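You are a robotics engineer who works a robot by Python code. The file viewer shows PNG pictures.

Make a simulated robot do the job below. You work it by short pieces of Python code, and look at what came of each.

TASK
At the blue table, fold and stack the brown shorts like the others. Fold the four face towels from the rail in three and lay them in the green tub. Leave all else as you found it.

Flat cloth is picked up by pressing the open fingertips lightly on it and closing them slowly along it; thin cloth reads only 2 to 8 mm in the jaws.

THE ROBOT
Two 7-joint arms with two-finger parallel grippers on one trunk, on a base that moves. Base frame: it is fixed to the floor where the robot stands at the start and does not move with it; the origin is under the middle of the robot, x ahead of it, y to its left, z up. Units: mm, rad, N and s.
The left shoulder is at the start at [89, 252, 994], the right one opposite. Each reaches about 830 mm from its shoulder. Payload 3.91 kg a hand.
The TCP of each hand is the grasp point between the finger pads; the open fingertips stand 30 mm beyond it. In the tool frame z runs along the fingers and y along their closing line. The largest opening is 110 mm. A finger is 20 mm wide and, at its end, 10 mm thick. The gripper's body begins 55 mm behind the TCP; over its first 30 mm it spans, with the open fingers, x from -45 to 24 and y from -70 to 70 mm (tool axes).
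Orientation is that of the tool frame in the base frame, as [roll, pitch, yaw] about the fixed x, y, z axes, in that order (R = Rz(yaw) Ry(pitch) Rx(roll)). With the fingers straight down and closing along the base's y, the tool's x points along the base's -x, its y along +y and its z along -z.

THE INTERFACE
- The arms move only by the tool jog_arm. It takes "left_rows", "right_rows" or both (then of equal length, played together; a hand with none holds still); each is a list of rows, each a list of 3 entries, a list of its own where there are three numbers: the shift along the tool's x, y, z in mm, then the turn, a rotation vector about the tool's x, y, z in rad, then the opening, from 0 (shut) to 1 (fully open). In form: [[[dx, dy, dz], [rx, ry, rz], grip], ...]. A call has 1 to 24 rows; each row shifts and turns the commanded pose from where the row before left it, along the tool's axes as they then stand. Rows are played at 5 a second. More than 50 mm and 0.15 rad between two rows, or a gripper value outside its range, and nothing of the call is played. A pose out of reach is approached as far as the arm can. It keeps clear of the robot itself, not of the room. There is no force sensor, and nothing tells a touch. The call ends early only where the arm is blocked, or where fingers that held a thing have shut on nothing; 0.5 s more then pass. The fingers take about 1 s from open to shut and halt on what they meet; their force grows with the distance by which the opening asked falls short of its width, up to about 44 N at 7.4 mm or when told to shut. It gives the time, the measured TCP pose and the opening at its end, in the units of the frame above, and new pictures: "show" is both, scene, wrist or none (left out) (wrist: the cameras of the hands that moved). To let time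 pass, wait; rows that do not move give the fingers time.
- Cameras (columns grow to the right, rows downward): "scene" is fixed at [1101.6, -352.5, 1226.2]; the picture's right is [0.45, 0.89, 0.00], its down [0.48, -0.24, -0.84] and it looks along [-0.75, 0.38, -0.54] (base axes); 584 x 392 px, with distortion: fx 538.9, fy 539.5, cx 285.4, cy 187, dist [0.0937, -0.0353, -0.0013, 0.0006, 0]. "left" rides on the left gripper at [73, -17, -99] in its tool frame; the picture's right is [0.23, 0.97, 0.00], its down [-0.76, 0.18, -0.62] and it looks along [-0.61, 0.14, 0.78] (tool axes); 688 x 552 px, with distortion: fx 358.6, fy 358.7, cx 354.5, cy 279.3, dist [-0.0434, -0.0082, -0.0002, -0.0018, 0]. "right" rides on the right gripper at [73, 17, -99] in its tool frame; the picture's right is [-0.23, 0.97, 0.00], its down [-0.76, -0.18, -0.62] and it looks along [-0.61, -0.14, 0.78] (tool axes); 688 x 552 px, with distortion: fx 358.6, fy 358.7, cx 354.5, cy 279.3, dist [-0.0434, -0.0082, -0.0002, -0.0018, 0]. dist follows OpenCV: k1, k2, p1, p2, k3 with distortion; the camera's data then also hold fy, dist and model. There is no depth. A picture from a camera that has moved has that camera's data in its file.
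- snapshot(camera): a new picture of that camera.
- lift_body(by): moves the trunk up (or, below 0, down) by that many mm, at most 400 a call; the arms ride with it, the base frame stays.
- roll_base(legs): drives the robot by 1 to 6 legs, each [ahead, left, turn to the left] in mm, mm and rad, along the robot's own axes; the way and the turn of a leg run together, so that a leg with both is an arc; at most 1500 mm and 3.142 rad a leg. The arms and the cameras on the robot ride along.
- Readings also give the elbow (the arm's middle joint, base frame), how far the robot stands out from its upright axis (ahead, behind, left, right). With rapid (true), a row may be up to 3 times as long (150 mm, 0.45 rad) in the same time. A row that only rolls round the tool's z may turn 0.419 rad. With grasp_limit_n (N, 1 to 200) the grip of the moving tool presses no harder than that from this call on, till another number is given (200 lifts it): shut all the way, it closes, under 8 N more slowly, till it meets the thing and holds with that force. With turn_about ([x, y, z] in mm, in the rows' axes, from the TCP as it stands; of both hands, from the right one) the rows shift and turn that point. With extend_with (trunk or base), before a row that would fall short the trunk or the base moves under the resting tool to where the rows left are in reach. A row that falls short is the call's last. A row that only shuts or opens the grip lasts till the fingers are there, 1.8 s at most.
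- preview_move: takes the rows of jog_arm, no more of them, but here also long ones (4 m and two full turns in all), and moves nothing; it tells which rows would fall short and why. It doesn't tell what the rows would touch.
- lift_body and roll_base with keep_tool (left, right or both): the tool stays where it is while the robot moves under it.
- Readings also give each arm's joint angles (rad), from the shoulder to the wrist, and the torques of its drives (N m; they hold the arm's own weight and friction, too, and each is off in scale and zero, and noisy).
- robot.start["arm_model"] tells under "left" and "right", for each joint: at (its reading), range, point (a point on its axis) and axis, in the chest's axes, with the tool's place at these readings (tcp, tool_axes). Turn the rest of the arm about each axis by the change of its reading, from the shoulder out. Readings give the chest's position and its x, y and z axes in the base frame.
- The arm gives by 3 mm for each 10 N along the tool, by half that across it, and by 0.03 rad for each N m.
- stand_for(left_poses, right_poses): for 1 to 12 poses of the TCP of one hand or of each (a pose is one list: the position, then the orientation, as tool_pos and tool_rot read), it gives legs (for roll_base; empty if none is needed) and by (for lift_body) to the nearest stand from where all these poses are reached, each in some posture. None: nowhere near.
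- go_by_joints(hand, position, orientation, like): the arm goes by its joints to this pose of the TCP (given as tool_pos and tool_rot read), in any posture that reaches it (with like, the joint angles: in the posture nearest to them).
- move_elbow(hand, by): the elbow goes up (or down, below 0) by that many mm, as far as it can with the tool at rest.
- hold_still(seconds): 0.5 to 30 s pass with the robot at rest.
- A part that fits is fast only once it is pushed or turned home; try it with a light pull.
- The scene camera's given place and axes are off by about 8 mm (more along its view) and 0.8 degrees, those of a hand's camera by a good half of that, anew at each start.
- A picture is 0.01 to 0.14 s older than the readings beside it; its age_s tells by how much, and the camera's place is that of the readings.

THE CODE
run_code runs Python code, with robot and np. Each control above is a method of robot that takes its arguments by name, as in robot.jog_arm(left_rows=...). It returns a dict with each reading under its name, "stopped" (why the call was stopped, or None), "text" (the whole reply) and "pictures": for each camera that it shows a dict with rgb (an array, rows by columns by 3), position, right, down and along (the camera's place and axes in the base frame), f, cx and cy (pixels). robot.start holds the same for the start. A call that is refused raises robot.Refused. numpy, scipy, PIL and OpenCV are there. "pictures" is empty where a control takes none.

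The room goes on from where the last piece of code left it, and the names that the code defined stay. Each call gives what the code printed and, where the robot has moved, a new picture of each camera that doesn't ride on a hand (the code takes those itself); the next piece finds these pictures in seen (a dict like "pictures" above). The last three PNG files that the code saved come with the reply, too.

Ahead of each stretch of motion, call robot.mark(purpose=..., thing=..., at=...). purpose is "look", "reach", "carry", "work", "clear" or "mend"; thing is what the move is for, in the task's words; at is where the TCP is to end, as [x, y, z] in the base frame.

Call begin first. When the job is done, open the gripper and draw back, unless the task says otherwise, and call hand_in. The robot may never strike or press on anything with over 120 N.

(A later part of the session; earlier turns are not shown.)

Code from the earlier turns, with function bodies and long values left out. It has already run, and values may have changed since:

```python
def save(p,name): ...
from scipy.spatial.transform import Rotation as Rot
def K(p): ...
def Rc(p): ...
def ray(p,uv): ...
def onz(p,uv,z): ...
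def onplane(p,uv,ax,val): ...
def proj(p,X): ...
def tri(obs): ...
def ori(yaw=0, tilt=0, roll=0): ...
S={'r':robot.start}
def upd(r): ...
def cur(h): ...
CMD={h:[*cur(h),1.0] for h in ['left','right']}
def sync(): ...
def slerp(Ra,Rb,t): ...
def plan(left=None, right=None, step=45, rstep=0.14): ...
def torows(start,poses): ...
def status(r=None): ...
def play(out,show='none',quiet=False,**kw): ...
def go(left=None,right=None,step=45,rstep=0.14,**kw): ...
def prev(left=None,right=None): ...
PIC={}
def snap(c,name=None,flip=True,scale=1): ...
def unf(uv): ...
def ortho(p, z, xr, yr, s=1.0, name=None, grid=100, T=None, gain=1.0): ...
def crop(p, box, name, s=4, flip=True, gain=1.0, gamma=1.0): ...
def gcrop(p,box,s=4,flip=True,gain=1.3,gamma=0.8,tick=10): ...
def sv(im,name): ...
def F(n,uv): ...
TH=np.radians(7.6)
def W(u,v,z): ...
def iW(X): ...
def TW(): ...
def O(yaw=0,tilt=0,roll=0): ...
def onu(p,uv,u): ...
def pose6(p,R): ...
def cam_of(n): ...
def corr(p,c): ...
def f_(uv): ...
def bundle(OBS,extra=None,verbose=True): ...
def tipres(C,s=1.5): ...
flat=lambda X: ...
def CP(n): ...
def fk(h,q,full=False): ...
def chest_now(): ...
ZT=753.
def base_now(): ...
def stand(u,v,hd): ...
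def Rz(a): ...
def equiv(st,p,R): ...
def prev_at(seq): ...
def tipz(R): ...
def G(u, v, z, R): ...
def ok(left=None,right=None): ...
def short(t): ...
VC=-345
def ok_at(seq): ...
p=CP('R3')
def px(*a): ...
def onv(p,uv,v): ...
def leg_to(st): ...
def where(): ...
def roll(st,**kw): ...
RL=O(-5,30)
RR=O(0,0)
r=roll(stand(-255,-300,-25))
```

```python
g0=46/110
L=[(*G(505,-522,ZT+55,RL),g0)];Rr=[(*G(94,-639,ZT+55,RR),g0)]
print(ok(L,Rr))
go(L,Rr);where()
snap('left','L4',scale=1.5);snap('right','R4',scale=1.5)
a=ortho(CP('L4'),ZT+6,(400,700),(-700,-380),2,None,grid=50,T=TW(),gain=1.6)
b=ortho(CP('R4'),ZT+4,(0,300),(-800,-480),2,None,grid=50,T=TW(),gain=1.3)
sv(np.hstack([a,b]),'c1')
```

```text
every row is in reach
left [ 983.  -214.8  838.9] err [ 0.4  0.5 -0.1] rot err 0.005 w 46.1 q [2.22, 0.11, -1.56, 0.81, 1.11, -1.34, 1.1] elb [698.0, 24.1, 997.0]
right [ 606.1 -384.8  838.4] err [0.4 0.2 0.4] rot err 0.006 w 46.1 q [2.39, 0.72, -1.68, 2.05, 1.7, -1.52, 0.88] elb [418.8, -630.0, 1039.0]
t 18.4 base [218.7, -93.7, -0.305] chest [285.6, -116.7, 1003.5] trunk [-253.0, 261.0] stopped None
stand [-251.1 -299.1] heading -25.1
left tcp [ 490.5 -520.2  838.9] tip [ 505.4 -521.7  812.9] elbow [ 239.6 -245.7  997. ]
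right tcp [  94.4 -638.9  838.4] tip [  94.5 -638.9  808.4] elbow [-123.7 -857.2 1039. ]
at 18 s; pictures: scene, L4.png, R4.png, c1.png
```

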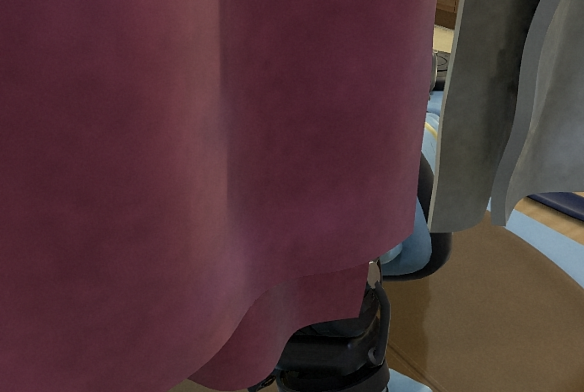

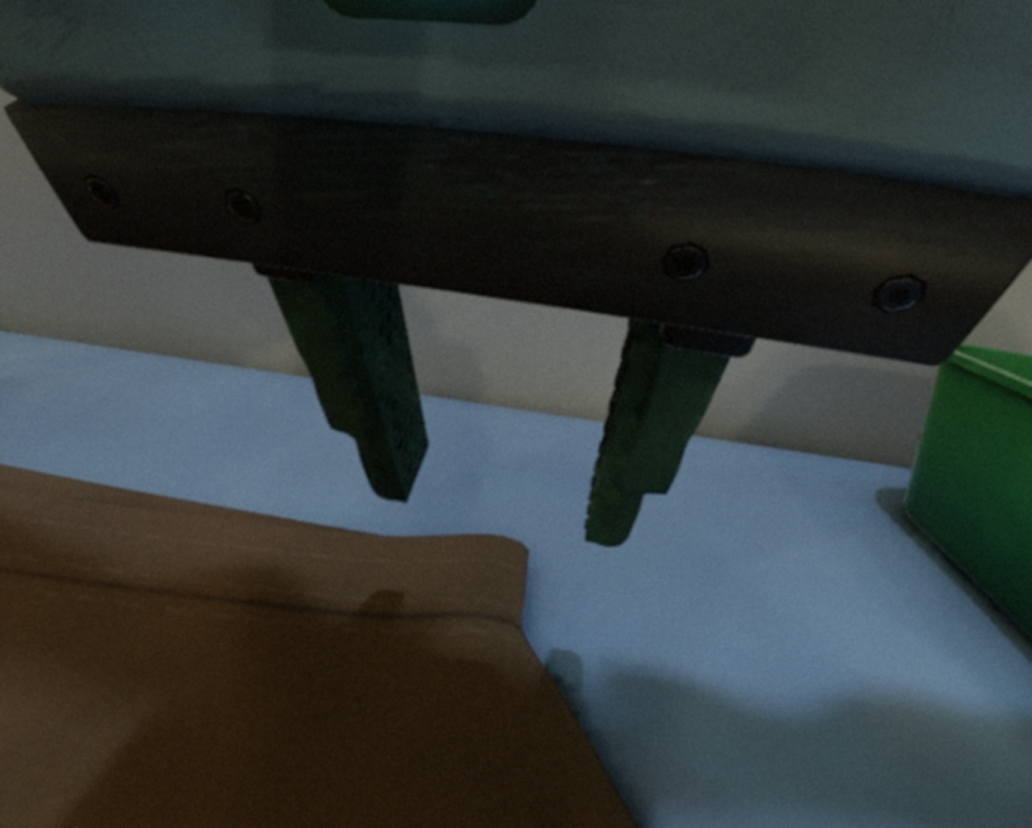

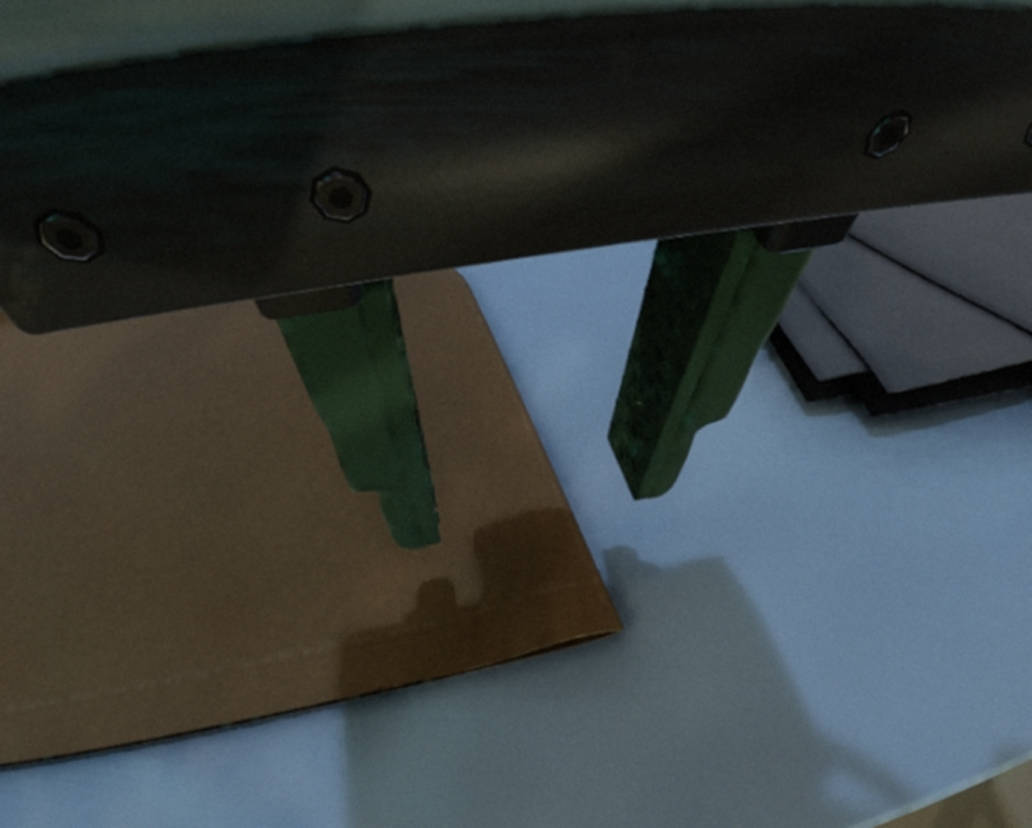

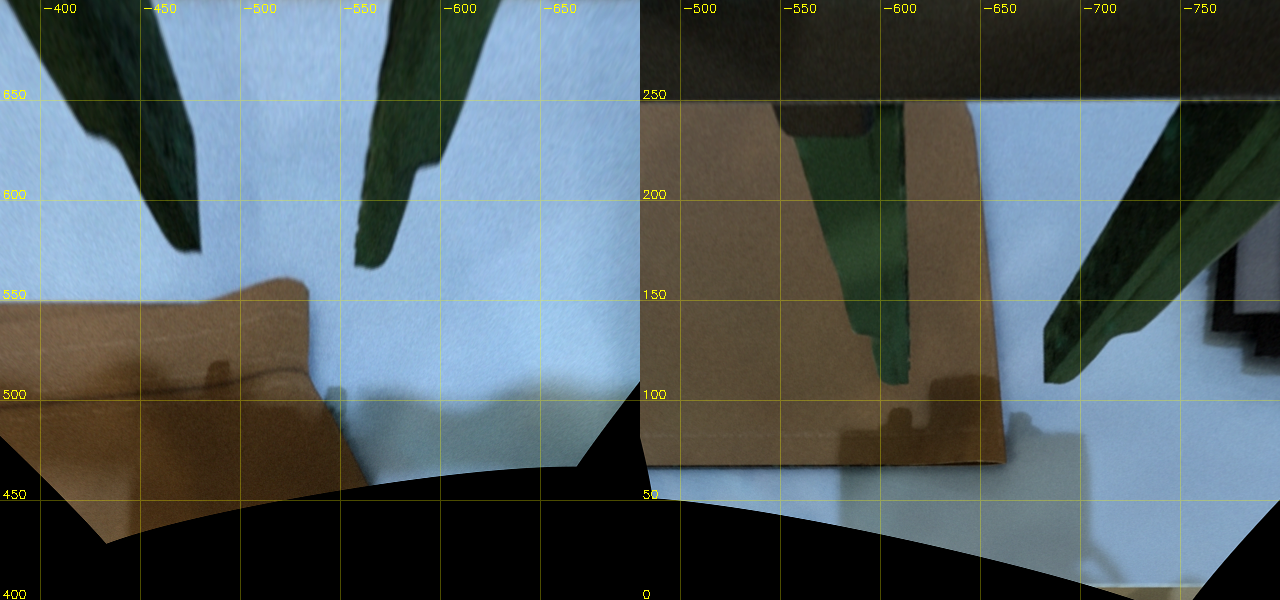

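```python
def jac(h):
    cp,cR=chest_now(); p,R,pts,axs=fk(h,S['r'][h+'_joint angles'])
    return np.array([np.r_[cR@np.cross(a,(p-q)/1000),cR@a] for a,q in zip(axs,pts)]).T
def tq(h): return np.array(S['r'][h+'_joint torques'])
def force(h,t0):
    J=jac(h); return -np.linalg.lstsq(J[:3].T,tq(h)-t0,rcond=None)[0]
def dz(h): return cur(h)[0][2]-CMD[h][0][2]
go([(*G(515,-515,ZT+20,RL),g0),(*G(515,-515,ZT+10,RL),g0)],[(*G(94,-639,ZT+20,RR),g0),(*G(94,-639,ZT+10,RR),g0)],quiet=True)
T0={h:tq(h) for h in CMD}; print(10,[(round(dz(h),1),tq(h)) for h in CMD])
zz={'left':10,'right':10}; done={h:False for h in CMD}
XY={'left':(515,-515,RL),'right':(94,-639,RR)}
for i in range(6):
    w={}
    for h in CMD:
        if not done[h]: zz[h]-=3; w[h]=[(*G(XY[h][0],XY[h][1],ZT+zz[h],XY[h][2]),g0)]
    if not w: break
    go(quiet=True,**w)
    for h in w:
        print(h,zz[h],'lag %.1f'%dz(h),'F',force(h,T0[h]),tq(h))
        if dz(h)>1.5 or zz[h]<=-5: done[h]=True
snap('left','L5',scale=1.5);snap('right','R5',scale=1.5);status()
```

```text
10 [(np.float64(0.4), array([23.4, -0. ,  6.8, -0.1, -0.7,  0.4, -0.1])), (np.float64(1.4), array([11.5, -0.3,  5.2,  0.4, -0.1,  0.2, -0. ]))]
left 7 lag 0.6 F [ 0.8 -0.5  0.3] [23.1 -0.1  6.2 -0.  -0.6  0.2  0. ]
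right 7 lag 3.9 F [-2.2 -1.3  5.2] [ 9.8 -1.   4.3 -0.1 -0.1  0.3 -0.1]
left 4 lag 2.9 F [0.6 0.3 4.5] [20.3 -0.5  5.5 -0.  -0.2  0.1  0.1]
left [ 991.7 -206.5  790.9] err [0.1 0.5 2.9] rot err 0.006 w 45.8 q [2.14, 0.11, -1.6, 0.76, 1.09, -1.24, 1.09] elb [695.8, 24.1, 974.1]
right [ 606.2 -385.   793.9] err [ 0.5 -0.   3.9] rot err 0.009 w 45.8 q [2.3, 0.72, -1.72, 2.06, 1.6, -1.45, 0.89] elb [421.1, -630.8, 1016.2]
t 20.3 base [218.7, -93.6, -0.305] chest [284.7, -116.5, 1005.6] trunk [-253.0, 261.0] stopped None
at 20 s; pictures: scene, L5.png, R5.png
```

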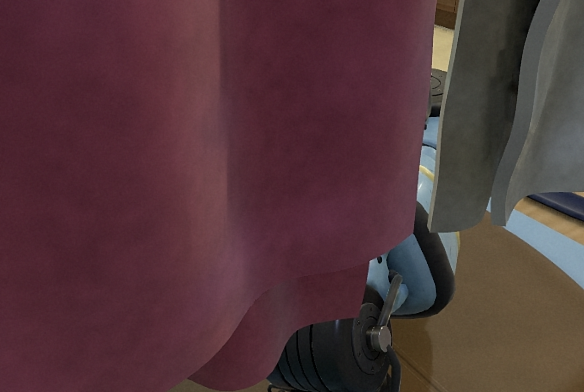

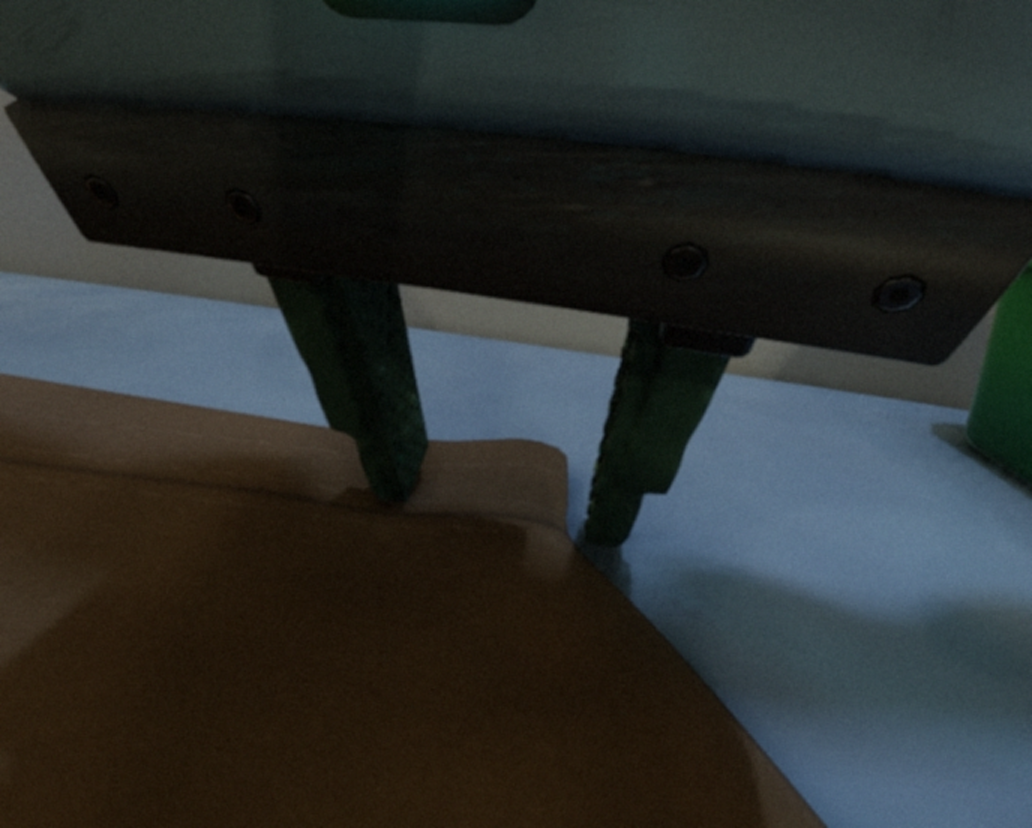

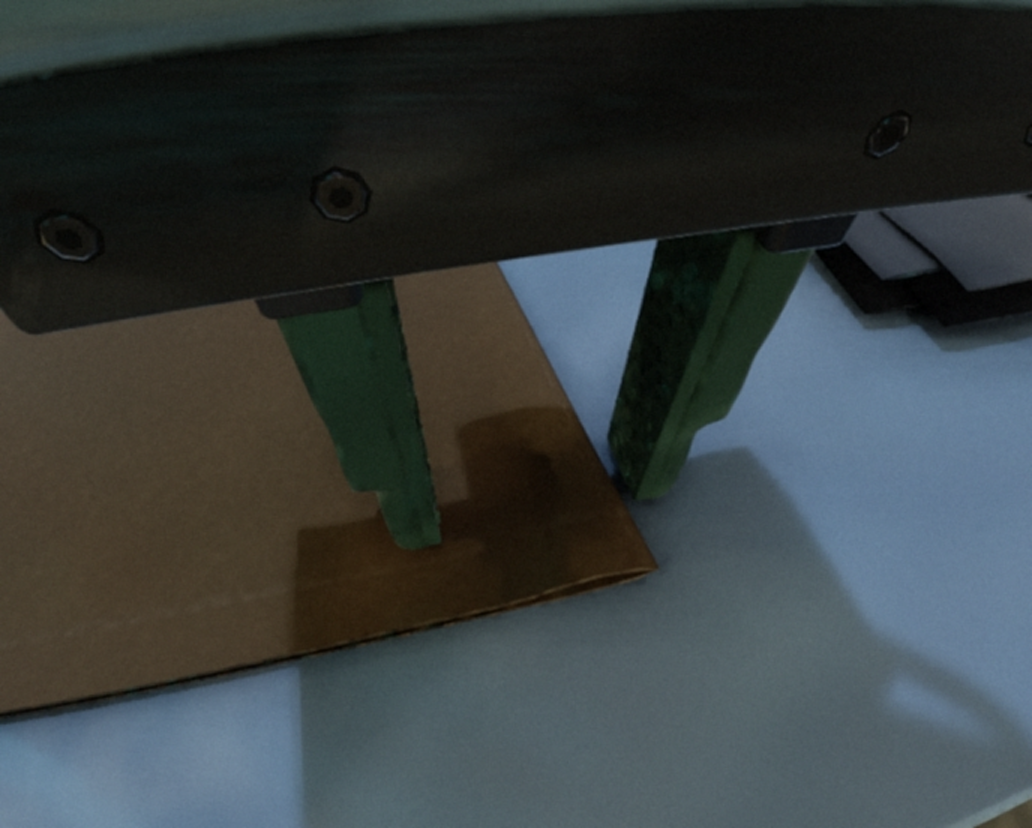

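```python
def vv(du,dv,dz=0): return np.array([du*np.cos(TH)-dv*np.sin(TH),du*np.sin(TH)+dv*np.cos(TH),dz])
def pinch(hs,shift,n=8,end=6.):
    # shift: dict hand -> total TCP shift while closing
    out={}
    for h in hs:
        p,R,g=CMD[h]; w0=g*110; o=[]
        for k in range(1,n+1):
            w=w0+(end-w0)*k/n; o.append((p+shift[h]*k/n,R,w/110))
        o.append((p+shift[h],R,0.)); o.append((p+shift[h],R,0.))
        out[h]=o
    return play(out)
r=pinch(['left','right'],{'left':vv(0,18),'right':vv(0,18)})
snap('left','L6',scale=1.5);snap('right','R6',scale=1.5)
```

```text
left [ 988.7 -190.5  790.8] err [-0.5 -1.3  2.8] rot err 0.005 w 8.3 q [2.14, 0.18, -1.59, 0.87, 1.08, -1.26, 1.13] elb [702.9, 46.9, 974.0]
right [ 604.4 -367.7  794.2] err [ 1.1 -0.6  4.2] rot err 0.006 w 6.1 q [2.3, 0.68, -1.71, 2.07, 1.6, -1.46, 0.94] elb [432.0, -622.9, 1015.9]
t 27.4 base [218.7, -93.6, -0.305] chest [284.8, -116.6, 1005.5] trunk [-253.0, 261.0] stopped None
at 27 s; pictures: scene, L6.png, R6.png
```

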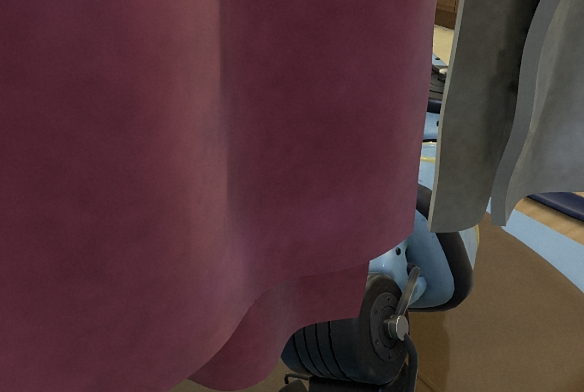

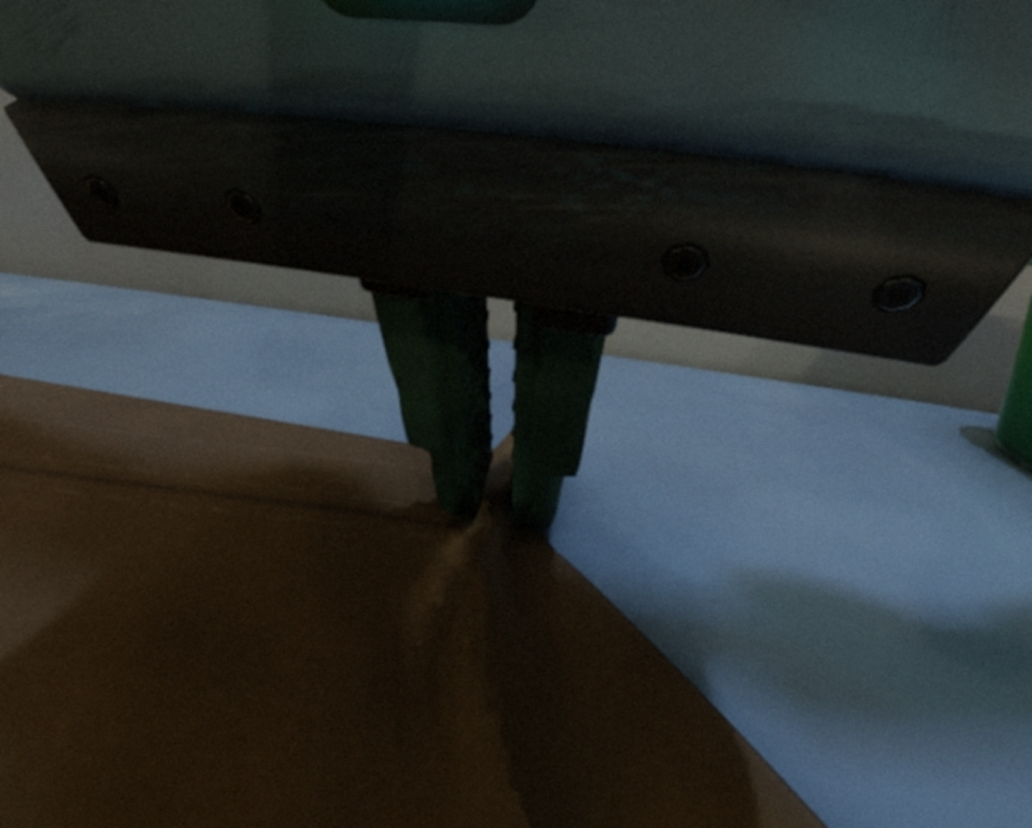

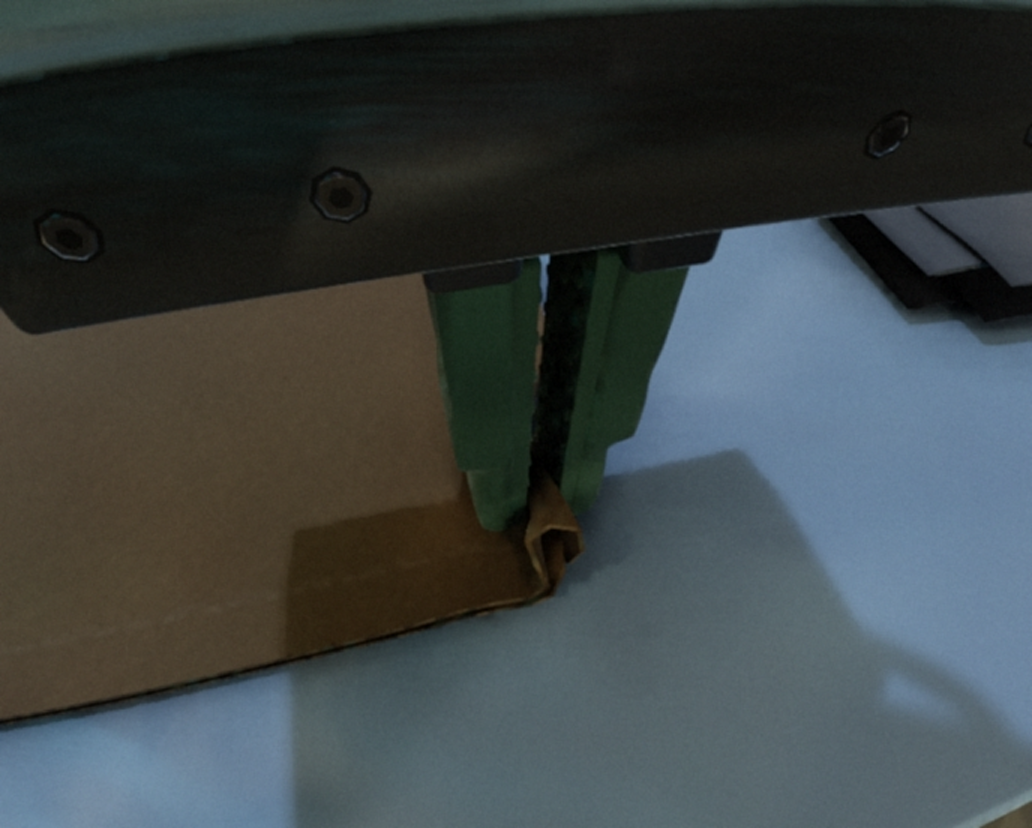

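```python
ZL=757.;ZR=761.   # table as each hand reads it
robot.mark(purpose='work',thing='brown shorts',at=G(515,VC+148,ZL+12,RL)[0].tolist())
L=[];Rr=[]
for k in range(1,8):
    t=k/7; a=t*np.pi/2
    sw=-152+(152-138)*t; hw=3+52*t
    L.append((*G(515,VC+sw,ZL+hw,RL),0)); Rr.append((*G(94,VC+sw-122*np.cos(a),ZR+hw+115*np.sin(a),RR),0))
go(L,Rr);where()
snap('left','L7',scale=1.3);snap('right','R7',scale=1.3)
```

```text
left [ 987.5 -175.4  843.1] err [ 0.1 -0.1  0.1] rot err 0.004 w 8.0 q [2.22, 0.24, -1.56, 0.95, 1.11, -1.35, 1.11] elb [707.2, 66.0, 1000.0]
right [ 584.5 -230.7  960.6] err [-0.6 -0.4 -0.4] rot err 0.002 w 3.8 q [2.6, 0.31, -1.49, 1.93, 2.0, -1.62, 1.21] elb [488.0, -523.2, 1122.0]
t 29.3 base [218.7, -93.6, -0.305] chest [285.2, -116.6, 1006.2] trunk [-253.0, 261.0] stopped None
stand [-251.1 -299. ] heading -25.1
left tcp [ 500.2 -481.8  843.1] tip [ 515.1 -483.1  817.1] elbow [ 254.3 -205.4 1000. ]
right tcp [  93.4 -483.3  960.6] tip [  93.5 -483.3  930.6] elbow [ -40.9 -760.5 1122. ]
at 30 s; pictures: scene, L7.png, R7.png
```

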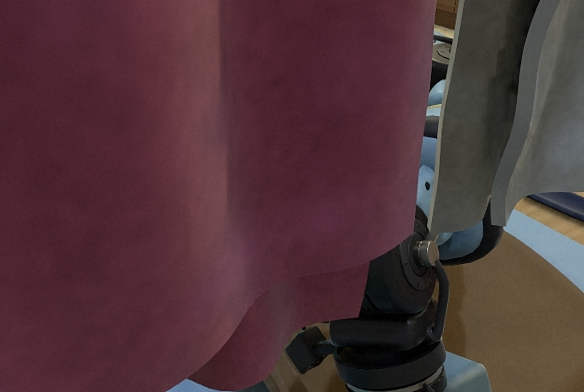

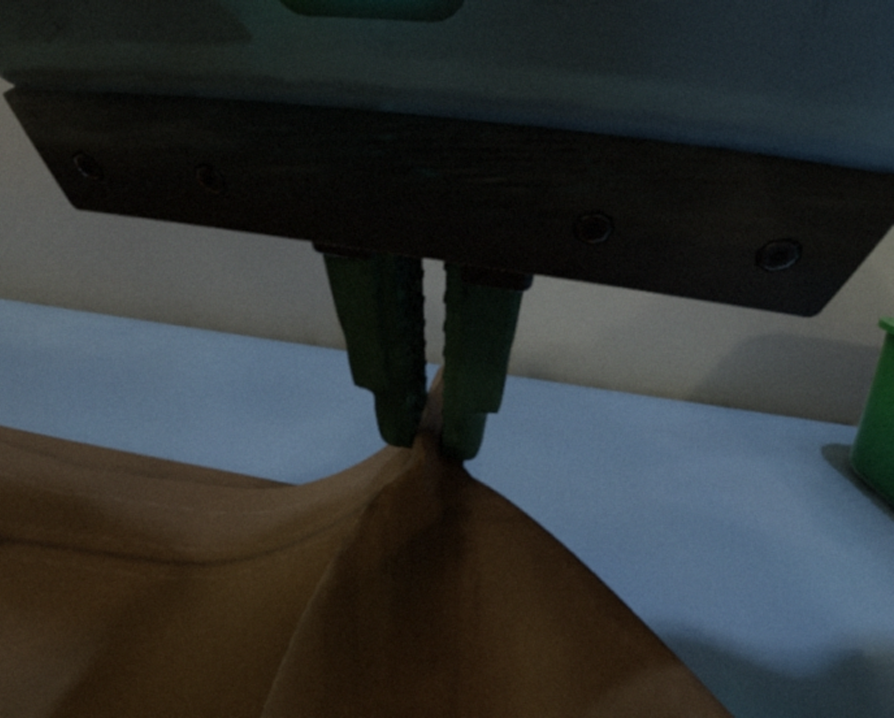

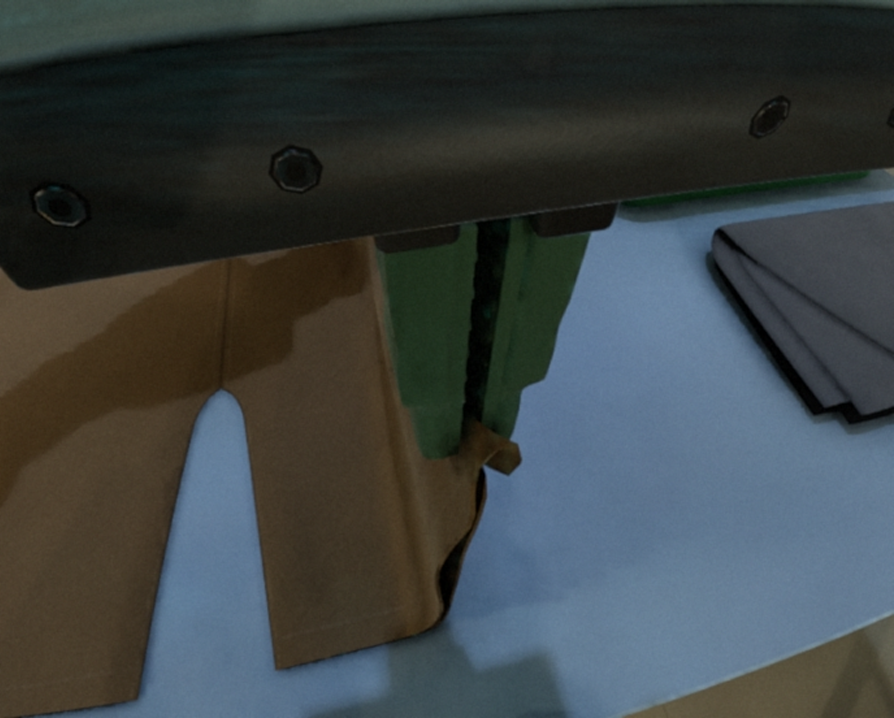

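```python
b,a=base_now()
r=roll((b+vv(-2,270),a))
snap('left','L8',scale=1.3);snap('right','R8',scale=1.3)
a=ortho(CP('L8'),ZT+8,(400,700),(-400,0),1.5,None,grid=50,T=TW(),gain=1.8)
b=ortho(CP('R8'),ZT+6,(0,400),(-450,50),1.5,None,grid=50,T=TW(),gain=1.3)
sv(np.hstack([np.vstack([a,np.zeros((b.shape[0]-a.shape[0],a.shape[1],3),np.uint8)]),b]),'c1')
```

```text
stand [-259.3  -37.1] heading -25.4
left tcp [ 492.8 -221.8  842.5] tip [ 507.7 -223.2  816.5] elbow [ 247.6   55.6 1000. ]
right tcp [  86.7 -221.9  960.4] tip [  86.8 -221.9  930.4] elbow [ -48.3 -498.  1121.9]
t 32.6 stopped None 8.0 3.8
at 33 s; pictures: scene, L8.png, R8.png, c1.png
```

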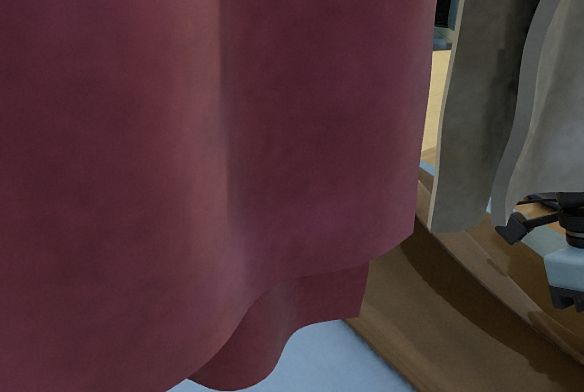

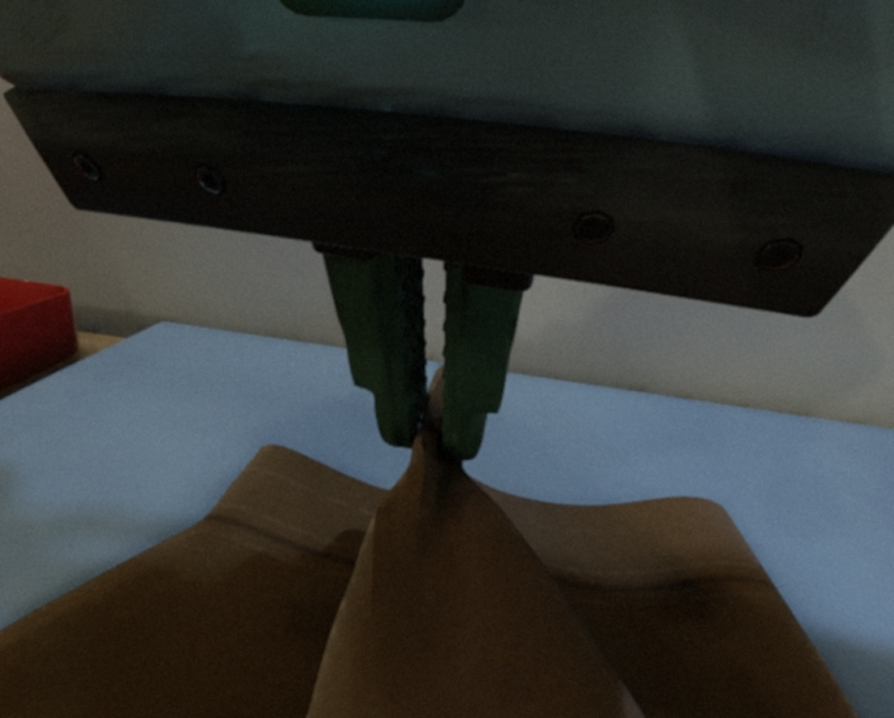

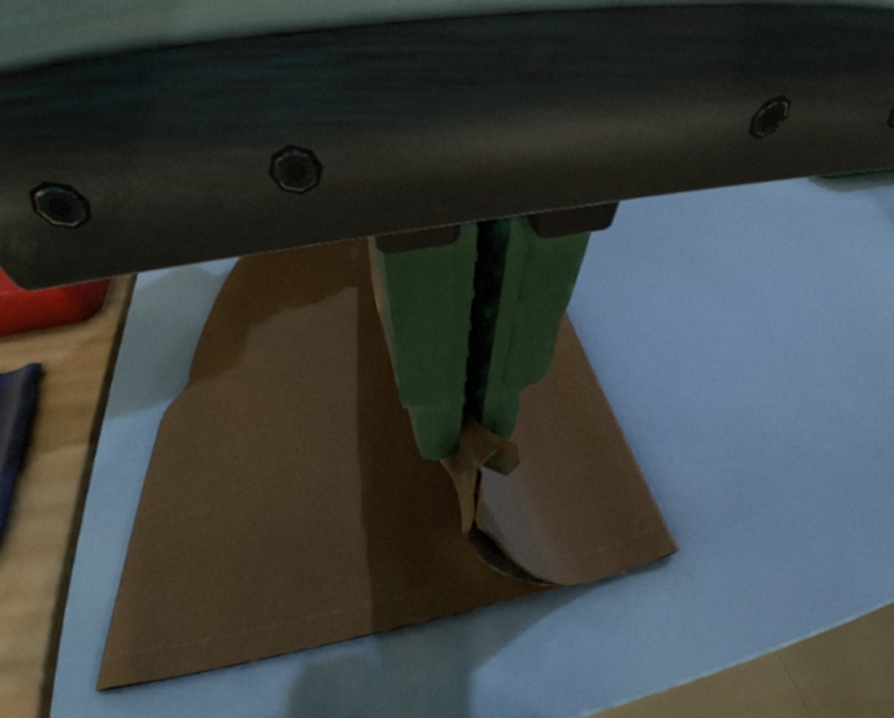

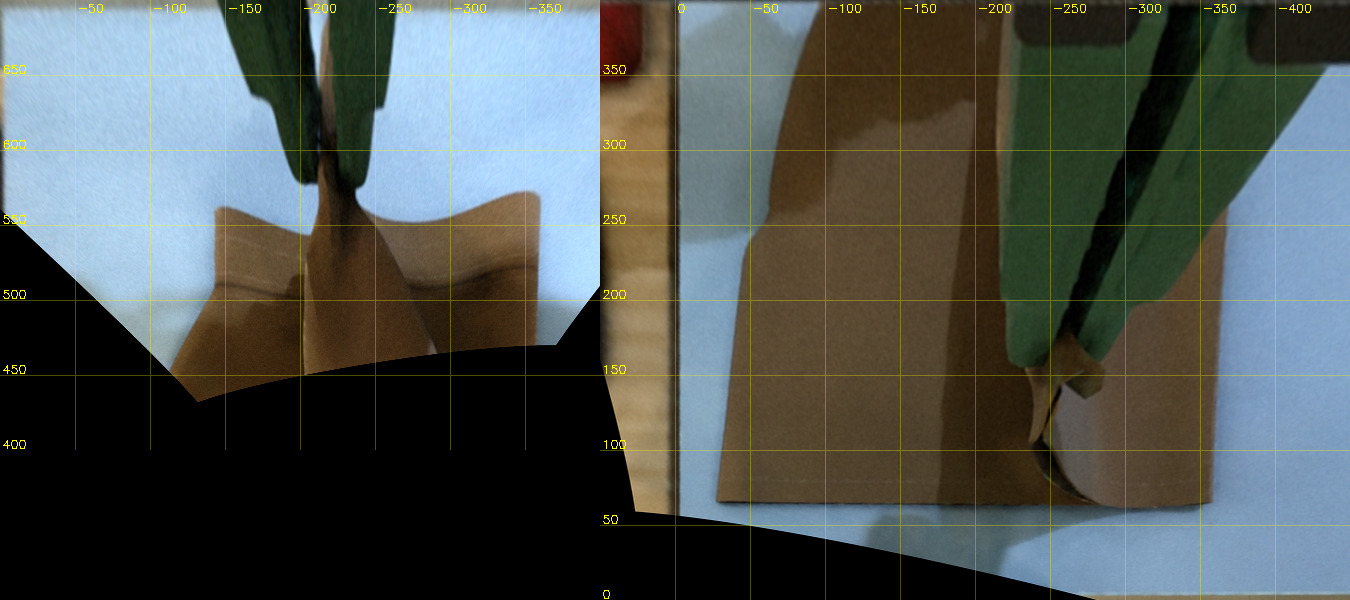

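```python
def G(u,v,z,R,w=4):
    p=W(u,v,0)-30*R[:,2]; p[2]=z-(30*R[2,2]-10*abs(R[2,0])-(w/2+7)*abs(R[2,1])); return p,R
L=[];Rr=[]
for k in range(1,9):
    t=k/8; a=t*np.pi/2
    sw=122+(146-122)*t; hw=55-43*t
    L.append((*G(508+6*t,VC+sw,ZL+hw,O(-5+5*t,30,-18*t)),0)); Rr.append((*G(87+6*t,VC+sw+132*np.sin(a),ZR+hw+115*np.cos(a),O(0,0,-35*t)),0))
t=ok([L[3],L[-1]],[Rr[3],Rr[-1]]);print(t)
if 'every' in t:
    go(L,Rr);where()
    snap('left','L9',scale=1.3);snap('right','R9',scale=1.3)
```

```text
right hand would fall short: row 1, 2 (row 1: the arm would meet the robot's body; short by 4.0 mm and 0.017 rad; no clear posture reaches the last pose from here; it does with the base 0.0 mm ahead and 100.0 to the left and the trunk moved by 150.0; it does with the tool turned by [0.524, 0.07, 0.0] rad about the base axes; with extend_with the robot looks for a place from which the rows are in reach)
at 33 s; pictures: scene
```

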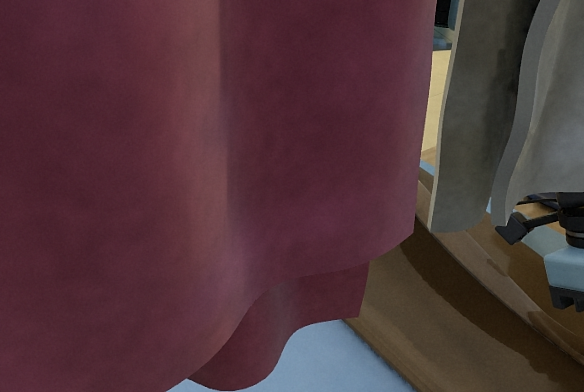

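```python
def mk(rl,tl=0):
    L=[];Rr=[]
    for k in range(1,9):
        t=k/8; a=t*np.pi/2
        sw=122+(146-122)*t; hw=55-43*t
        L.append((*G(508+6*t,VC+sw,ZL+hw,O(-5+5*t,30,-18*t)),0)); Rr.append((*G(87+6*t,VC+sw+132*np.sin(a),ZR+hw+115*np.cos(a),O(0,tl*t,rl*t*t)),0))
    return L,Rr
for rl,tl in [(-20,0),(-15,0),(-15,-10),(-10,0),(-5,0),(0,0)]:
    L,Rr=mk(rl,tl); print(rl,tl,ok(L,Rr)[:150])
```

```text
-20 0 right hand would fall short: row 6, 7, 8 (row 6: the arm would meet the robot's body; short by 10.0 mm and 0.017 rad; no clear posture reaches the las
-15 0 right hand would fall short: row 7, 8 (row 7: the arm would meet the robot's body; short by 18.0 mm and 0.035 rad; the last pose is in reach with the 
-15 -10 right hand would fall short: row 7, 8 (row 7: the arm would meet the robot's body; short by 29.0 mm and 0.052 rad; no clear posture reaches the last p
-10 0 right hand would fall short: row 8 (row 8: the arm would meet the robot's body; short by 17.0 mm and 0.017 rad; the last pose is in reach with the tru
-5 0 every row is in reach
0 0 every row is in reach
at 33 s; pictures: scene
```

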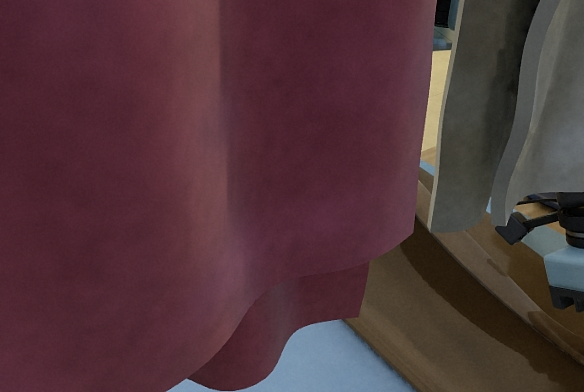

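```python
L,Rr=mk(-3,0)
go(L,Rr);where()
snap('left','L9',scale=1.3);snap('right','R9',scale=1.3)
```

```text
left [947.3 114.9 802.4] err [-1.1  0.9  1.3] rot err 0.004 w 8.0 q [2.08, 0.49, -1.47, 1.22, 1.1, -1.08, 1.16] elb [666.9, 409.0, 961.0]
right [528.8 185.  805.2] err [-0.   1.6  1.8] rot err 0.002 w 3.8 q [2.33, -0.19, -1.66, 1.76, 1.67, -1.48, 1.49] elb [513.9, -111.0, 1034.9]
t 35.2 base [175.9, 165.3, -0.311] chest [243.3, 143.3, 1006.4] trunk [-253.0, 261.0] stopped None
stand [-259.2  -36.7] heading -25.4
left tcp [ 498.7 -188.7  802.4] tip [ 512.9 -198.   777.7] elbow [259.7 139.9 961. ]
right tcp [ 93.2 -63.9 805.2] tip [ 93.2 -65.5 775.2] elbow [  39.3 -355.3 1034.9]
at 36 s; pictures: scene, L9.png, R9.png
```

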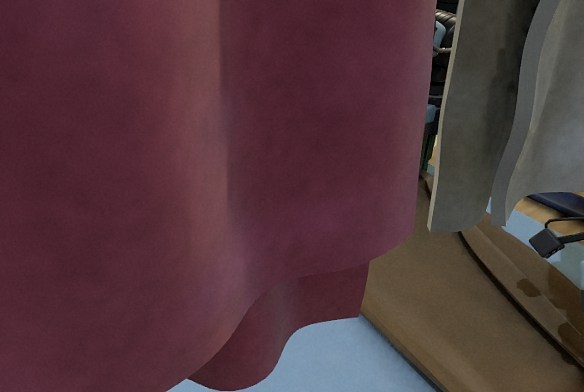

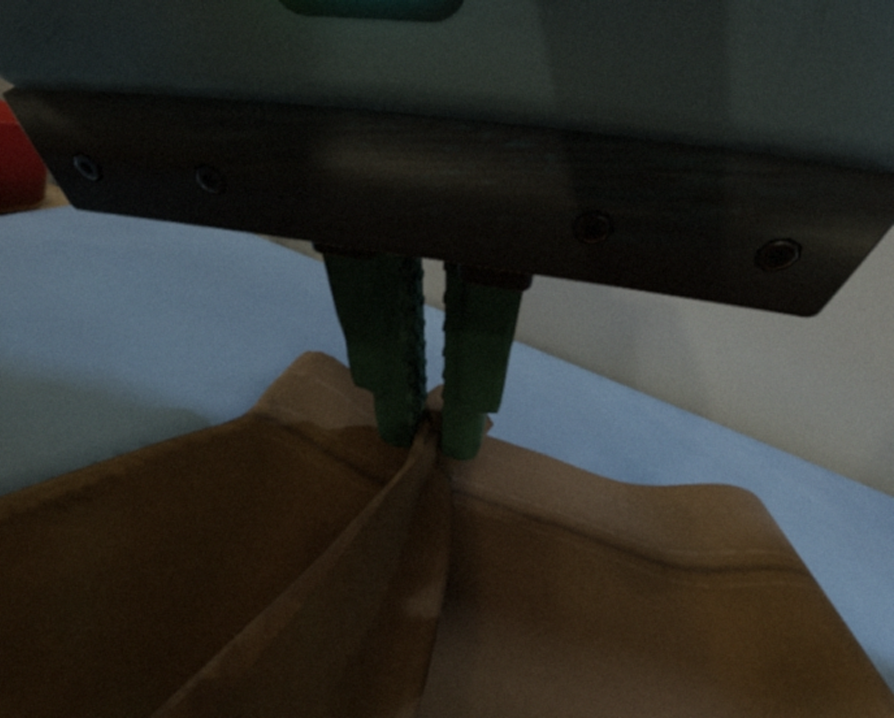

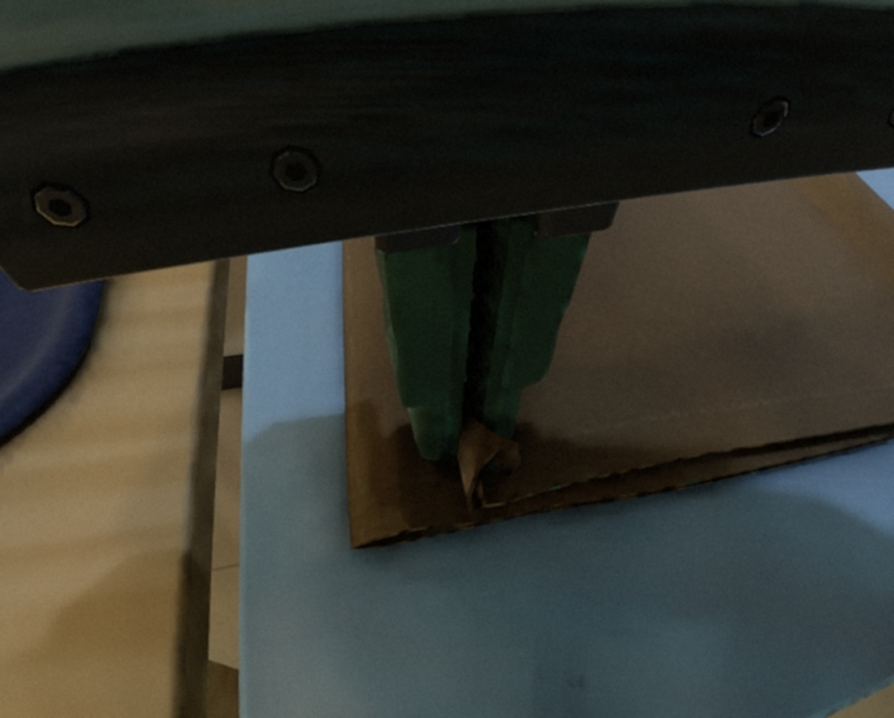

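```python
robot.mark(purpose='clear',thing='brown shorts',at=G(420,-170,ZL+170,O(-10,25))[0].tolist())
L=[(*G(514,VC+146+20,ZL+18,O(0,30,-18)),36/110,3),(*G(505,VC+146+45,ZL+60,O(0,30,-12)),50/110),(*G(400,-170,ZL+190,O(-10,22)),60/110)]
Rr=[(*G(93,-67+20,ZR+13,O(0,0,5)),40/110,3),(*G(93,-67+30,ZR+50,O(0,0,12)),50/110),(*G(110,-300,ZR+200,O(10,8,0)),1)]
t=ok(L,Rr);print(t)
if 'every' in t:
    go(L,Rr);where()
    snap('left','L10',scale=1.3);snap('right','R10',scale=1.3)
    a=ortho(CP('L10'),ZT+12,(0,650),(-450,50),1.3,None,grid=50,T=TW(),gain=1.8)
    b=ortho(CP('R10'),ZT+12,(0,650),(-450,50),1.3,None,grid=50,T=TW(),gain=1.4)
    sv(np.hstack([a,b]),'c1')
```

```text
every row is in reach
left [836.4 121.8 979. ] err [0.7 0.9 0.4] rot err 0.002 w 60.2 q [2.42, 0.46, -1.42, 1.42, 1.37, -1.72, 1.19] elb [660.9, 401.9, 1067.2]
right [572.7 -47.6 992.1] err [-0.   0.5  0. ] rot err 0.003 w 110.1 q [2.52, 0.52, -1.35, 1.94, 1.87, -1.72, 0.87] elb [413.9, -321.0, 1096.0]
t 38.5 base [175.9, 165.3, -0.311] chest [244.1, 143.4, 1006.0] trunk [-253.0, 261.0] stopped None
stand [-259.2  -36.7] heading -25.4
left tcp [ 389.7 -167.2  979. ] tip [ 400.7 -169.2  951.2] elbow [ 252.8  133.6 1067.2]
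right tcp [ 105.9 -300.2  992.1] tip [ 110.  -299.6  962.4] elbow [ -87.6 -550.2 1096. ]
at 39 s; pictures: scene, L10.png, R10.png, c1.png
```

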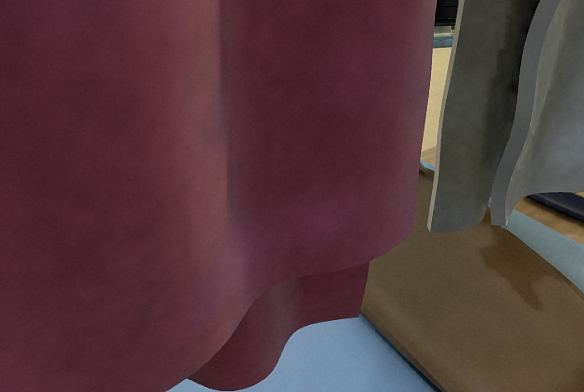

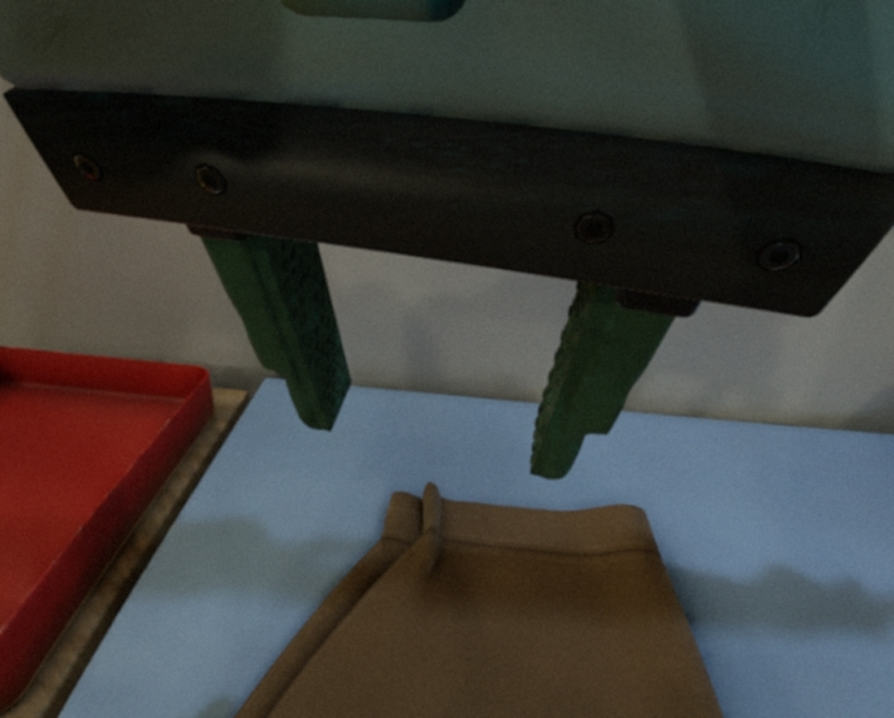

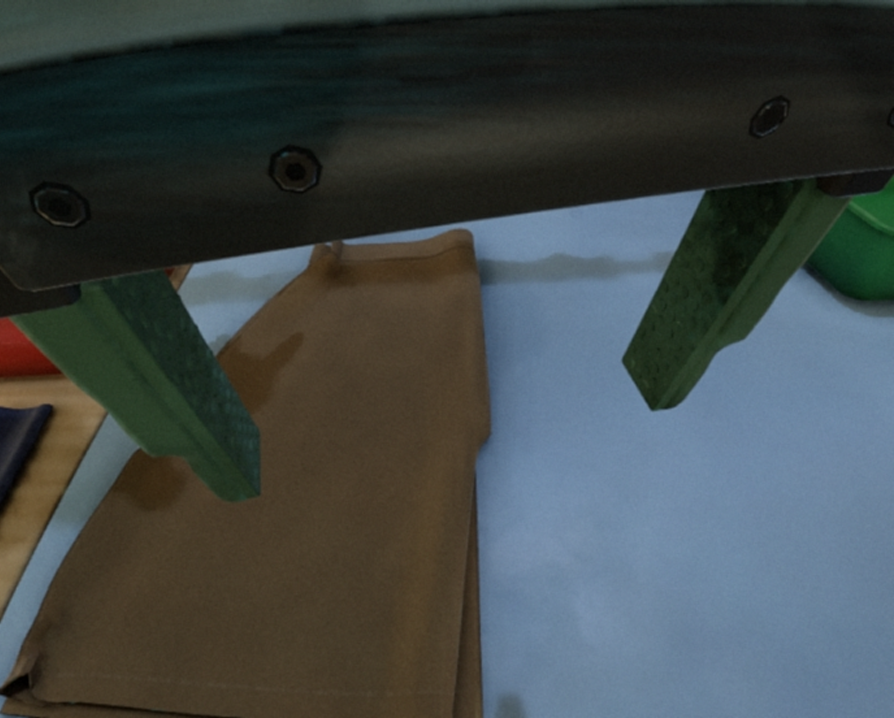

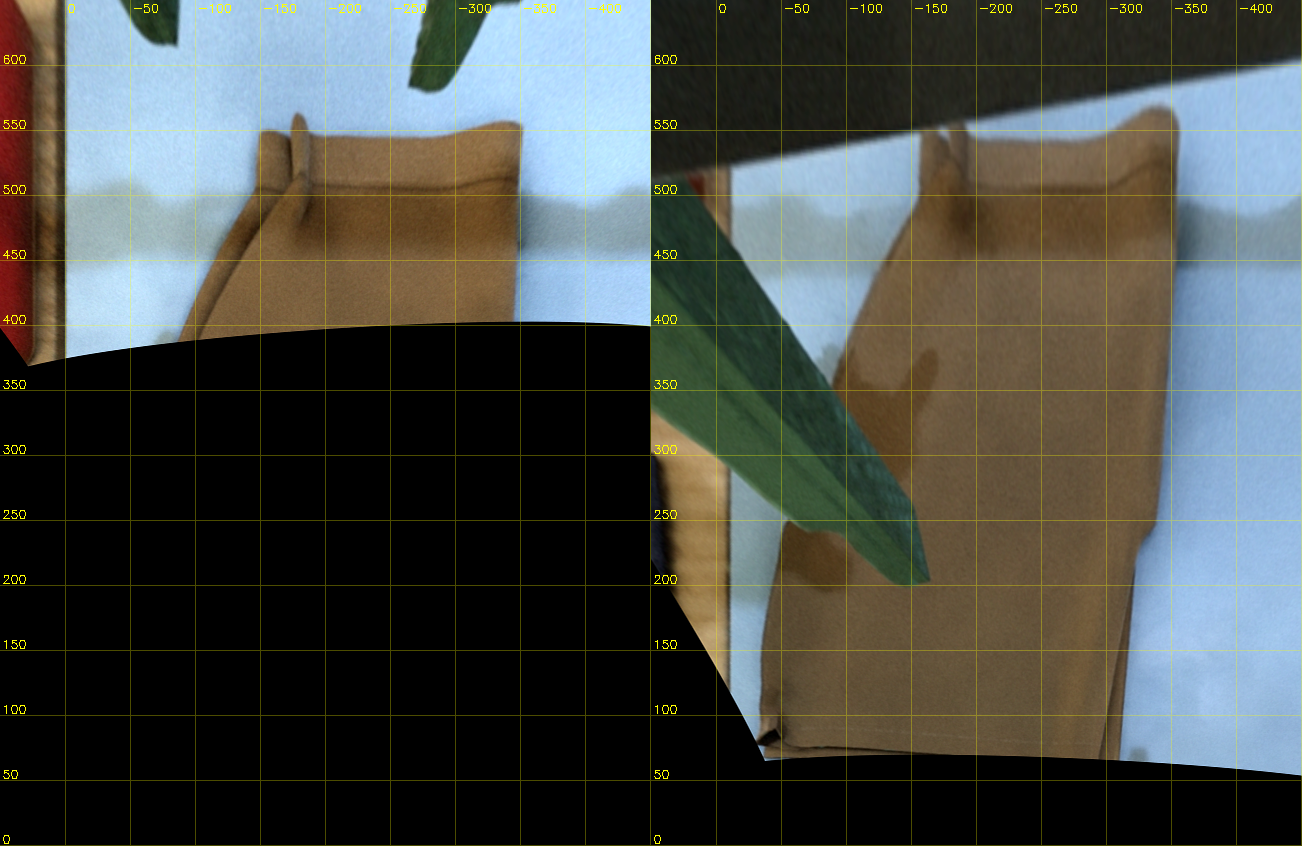

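```python
def OU(side,fw=0,lean=0,yaw=0):
    # closing along u; camera on the outer side. fw: fingers point away (+) or toward me (-); lean: fingers point inward (+)
    s=1 if side=='left' else -1
    return Rz(TH+np.radians(yaw))@Rot.from_euler('y',-fw,degrees=True).as_matrix()@ori(-90*s,lean)
sA=stand(-125,-300,0); sB=stand(-315,-300,0)
seq=[(sA,G(440,-205,ZT+90,OU('left',10,5)),G(440,-325,ZT+90,OU('right',10,15))),
(sA,G(525,-205,ZT+35,OU('left',-7,5)),G(525,-325,ZT+35,OU('right',-5,15))),
(sA,G(525,-205,ZT+3,OU('left',-7,5)),G(525,-325,ZT+3,OU('right',-5,15))),
(sA,G(505,-205,ZT+3,OU('left',-14,5)),G(505,-325,ZT+3,OU('right',-10,15))),
(sA,G(400,-205,ZT+120,OU('left',15,5)),G(400,-325,ZT+120,OU('right',15,15))),
(sB,G(55,-205,ZT+20,OU('left',0,5)),G(55,-325,ZT+20,OU('right',0,15)))]
print(ok_at(seq))
sv(gcrop(PIC['L10'],(250,340,560,552),4,gain=2),'c1')
```

```text
every row is in reach
at 39 s; pictures: scene, c1.png
```

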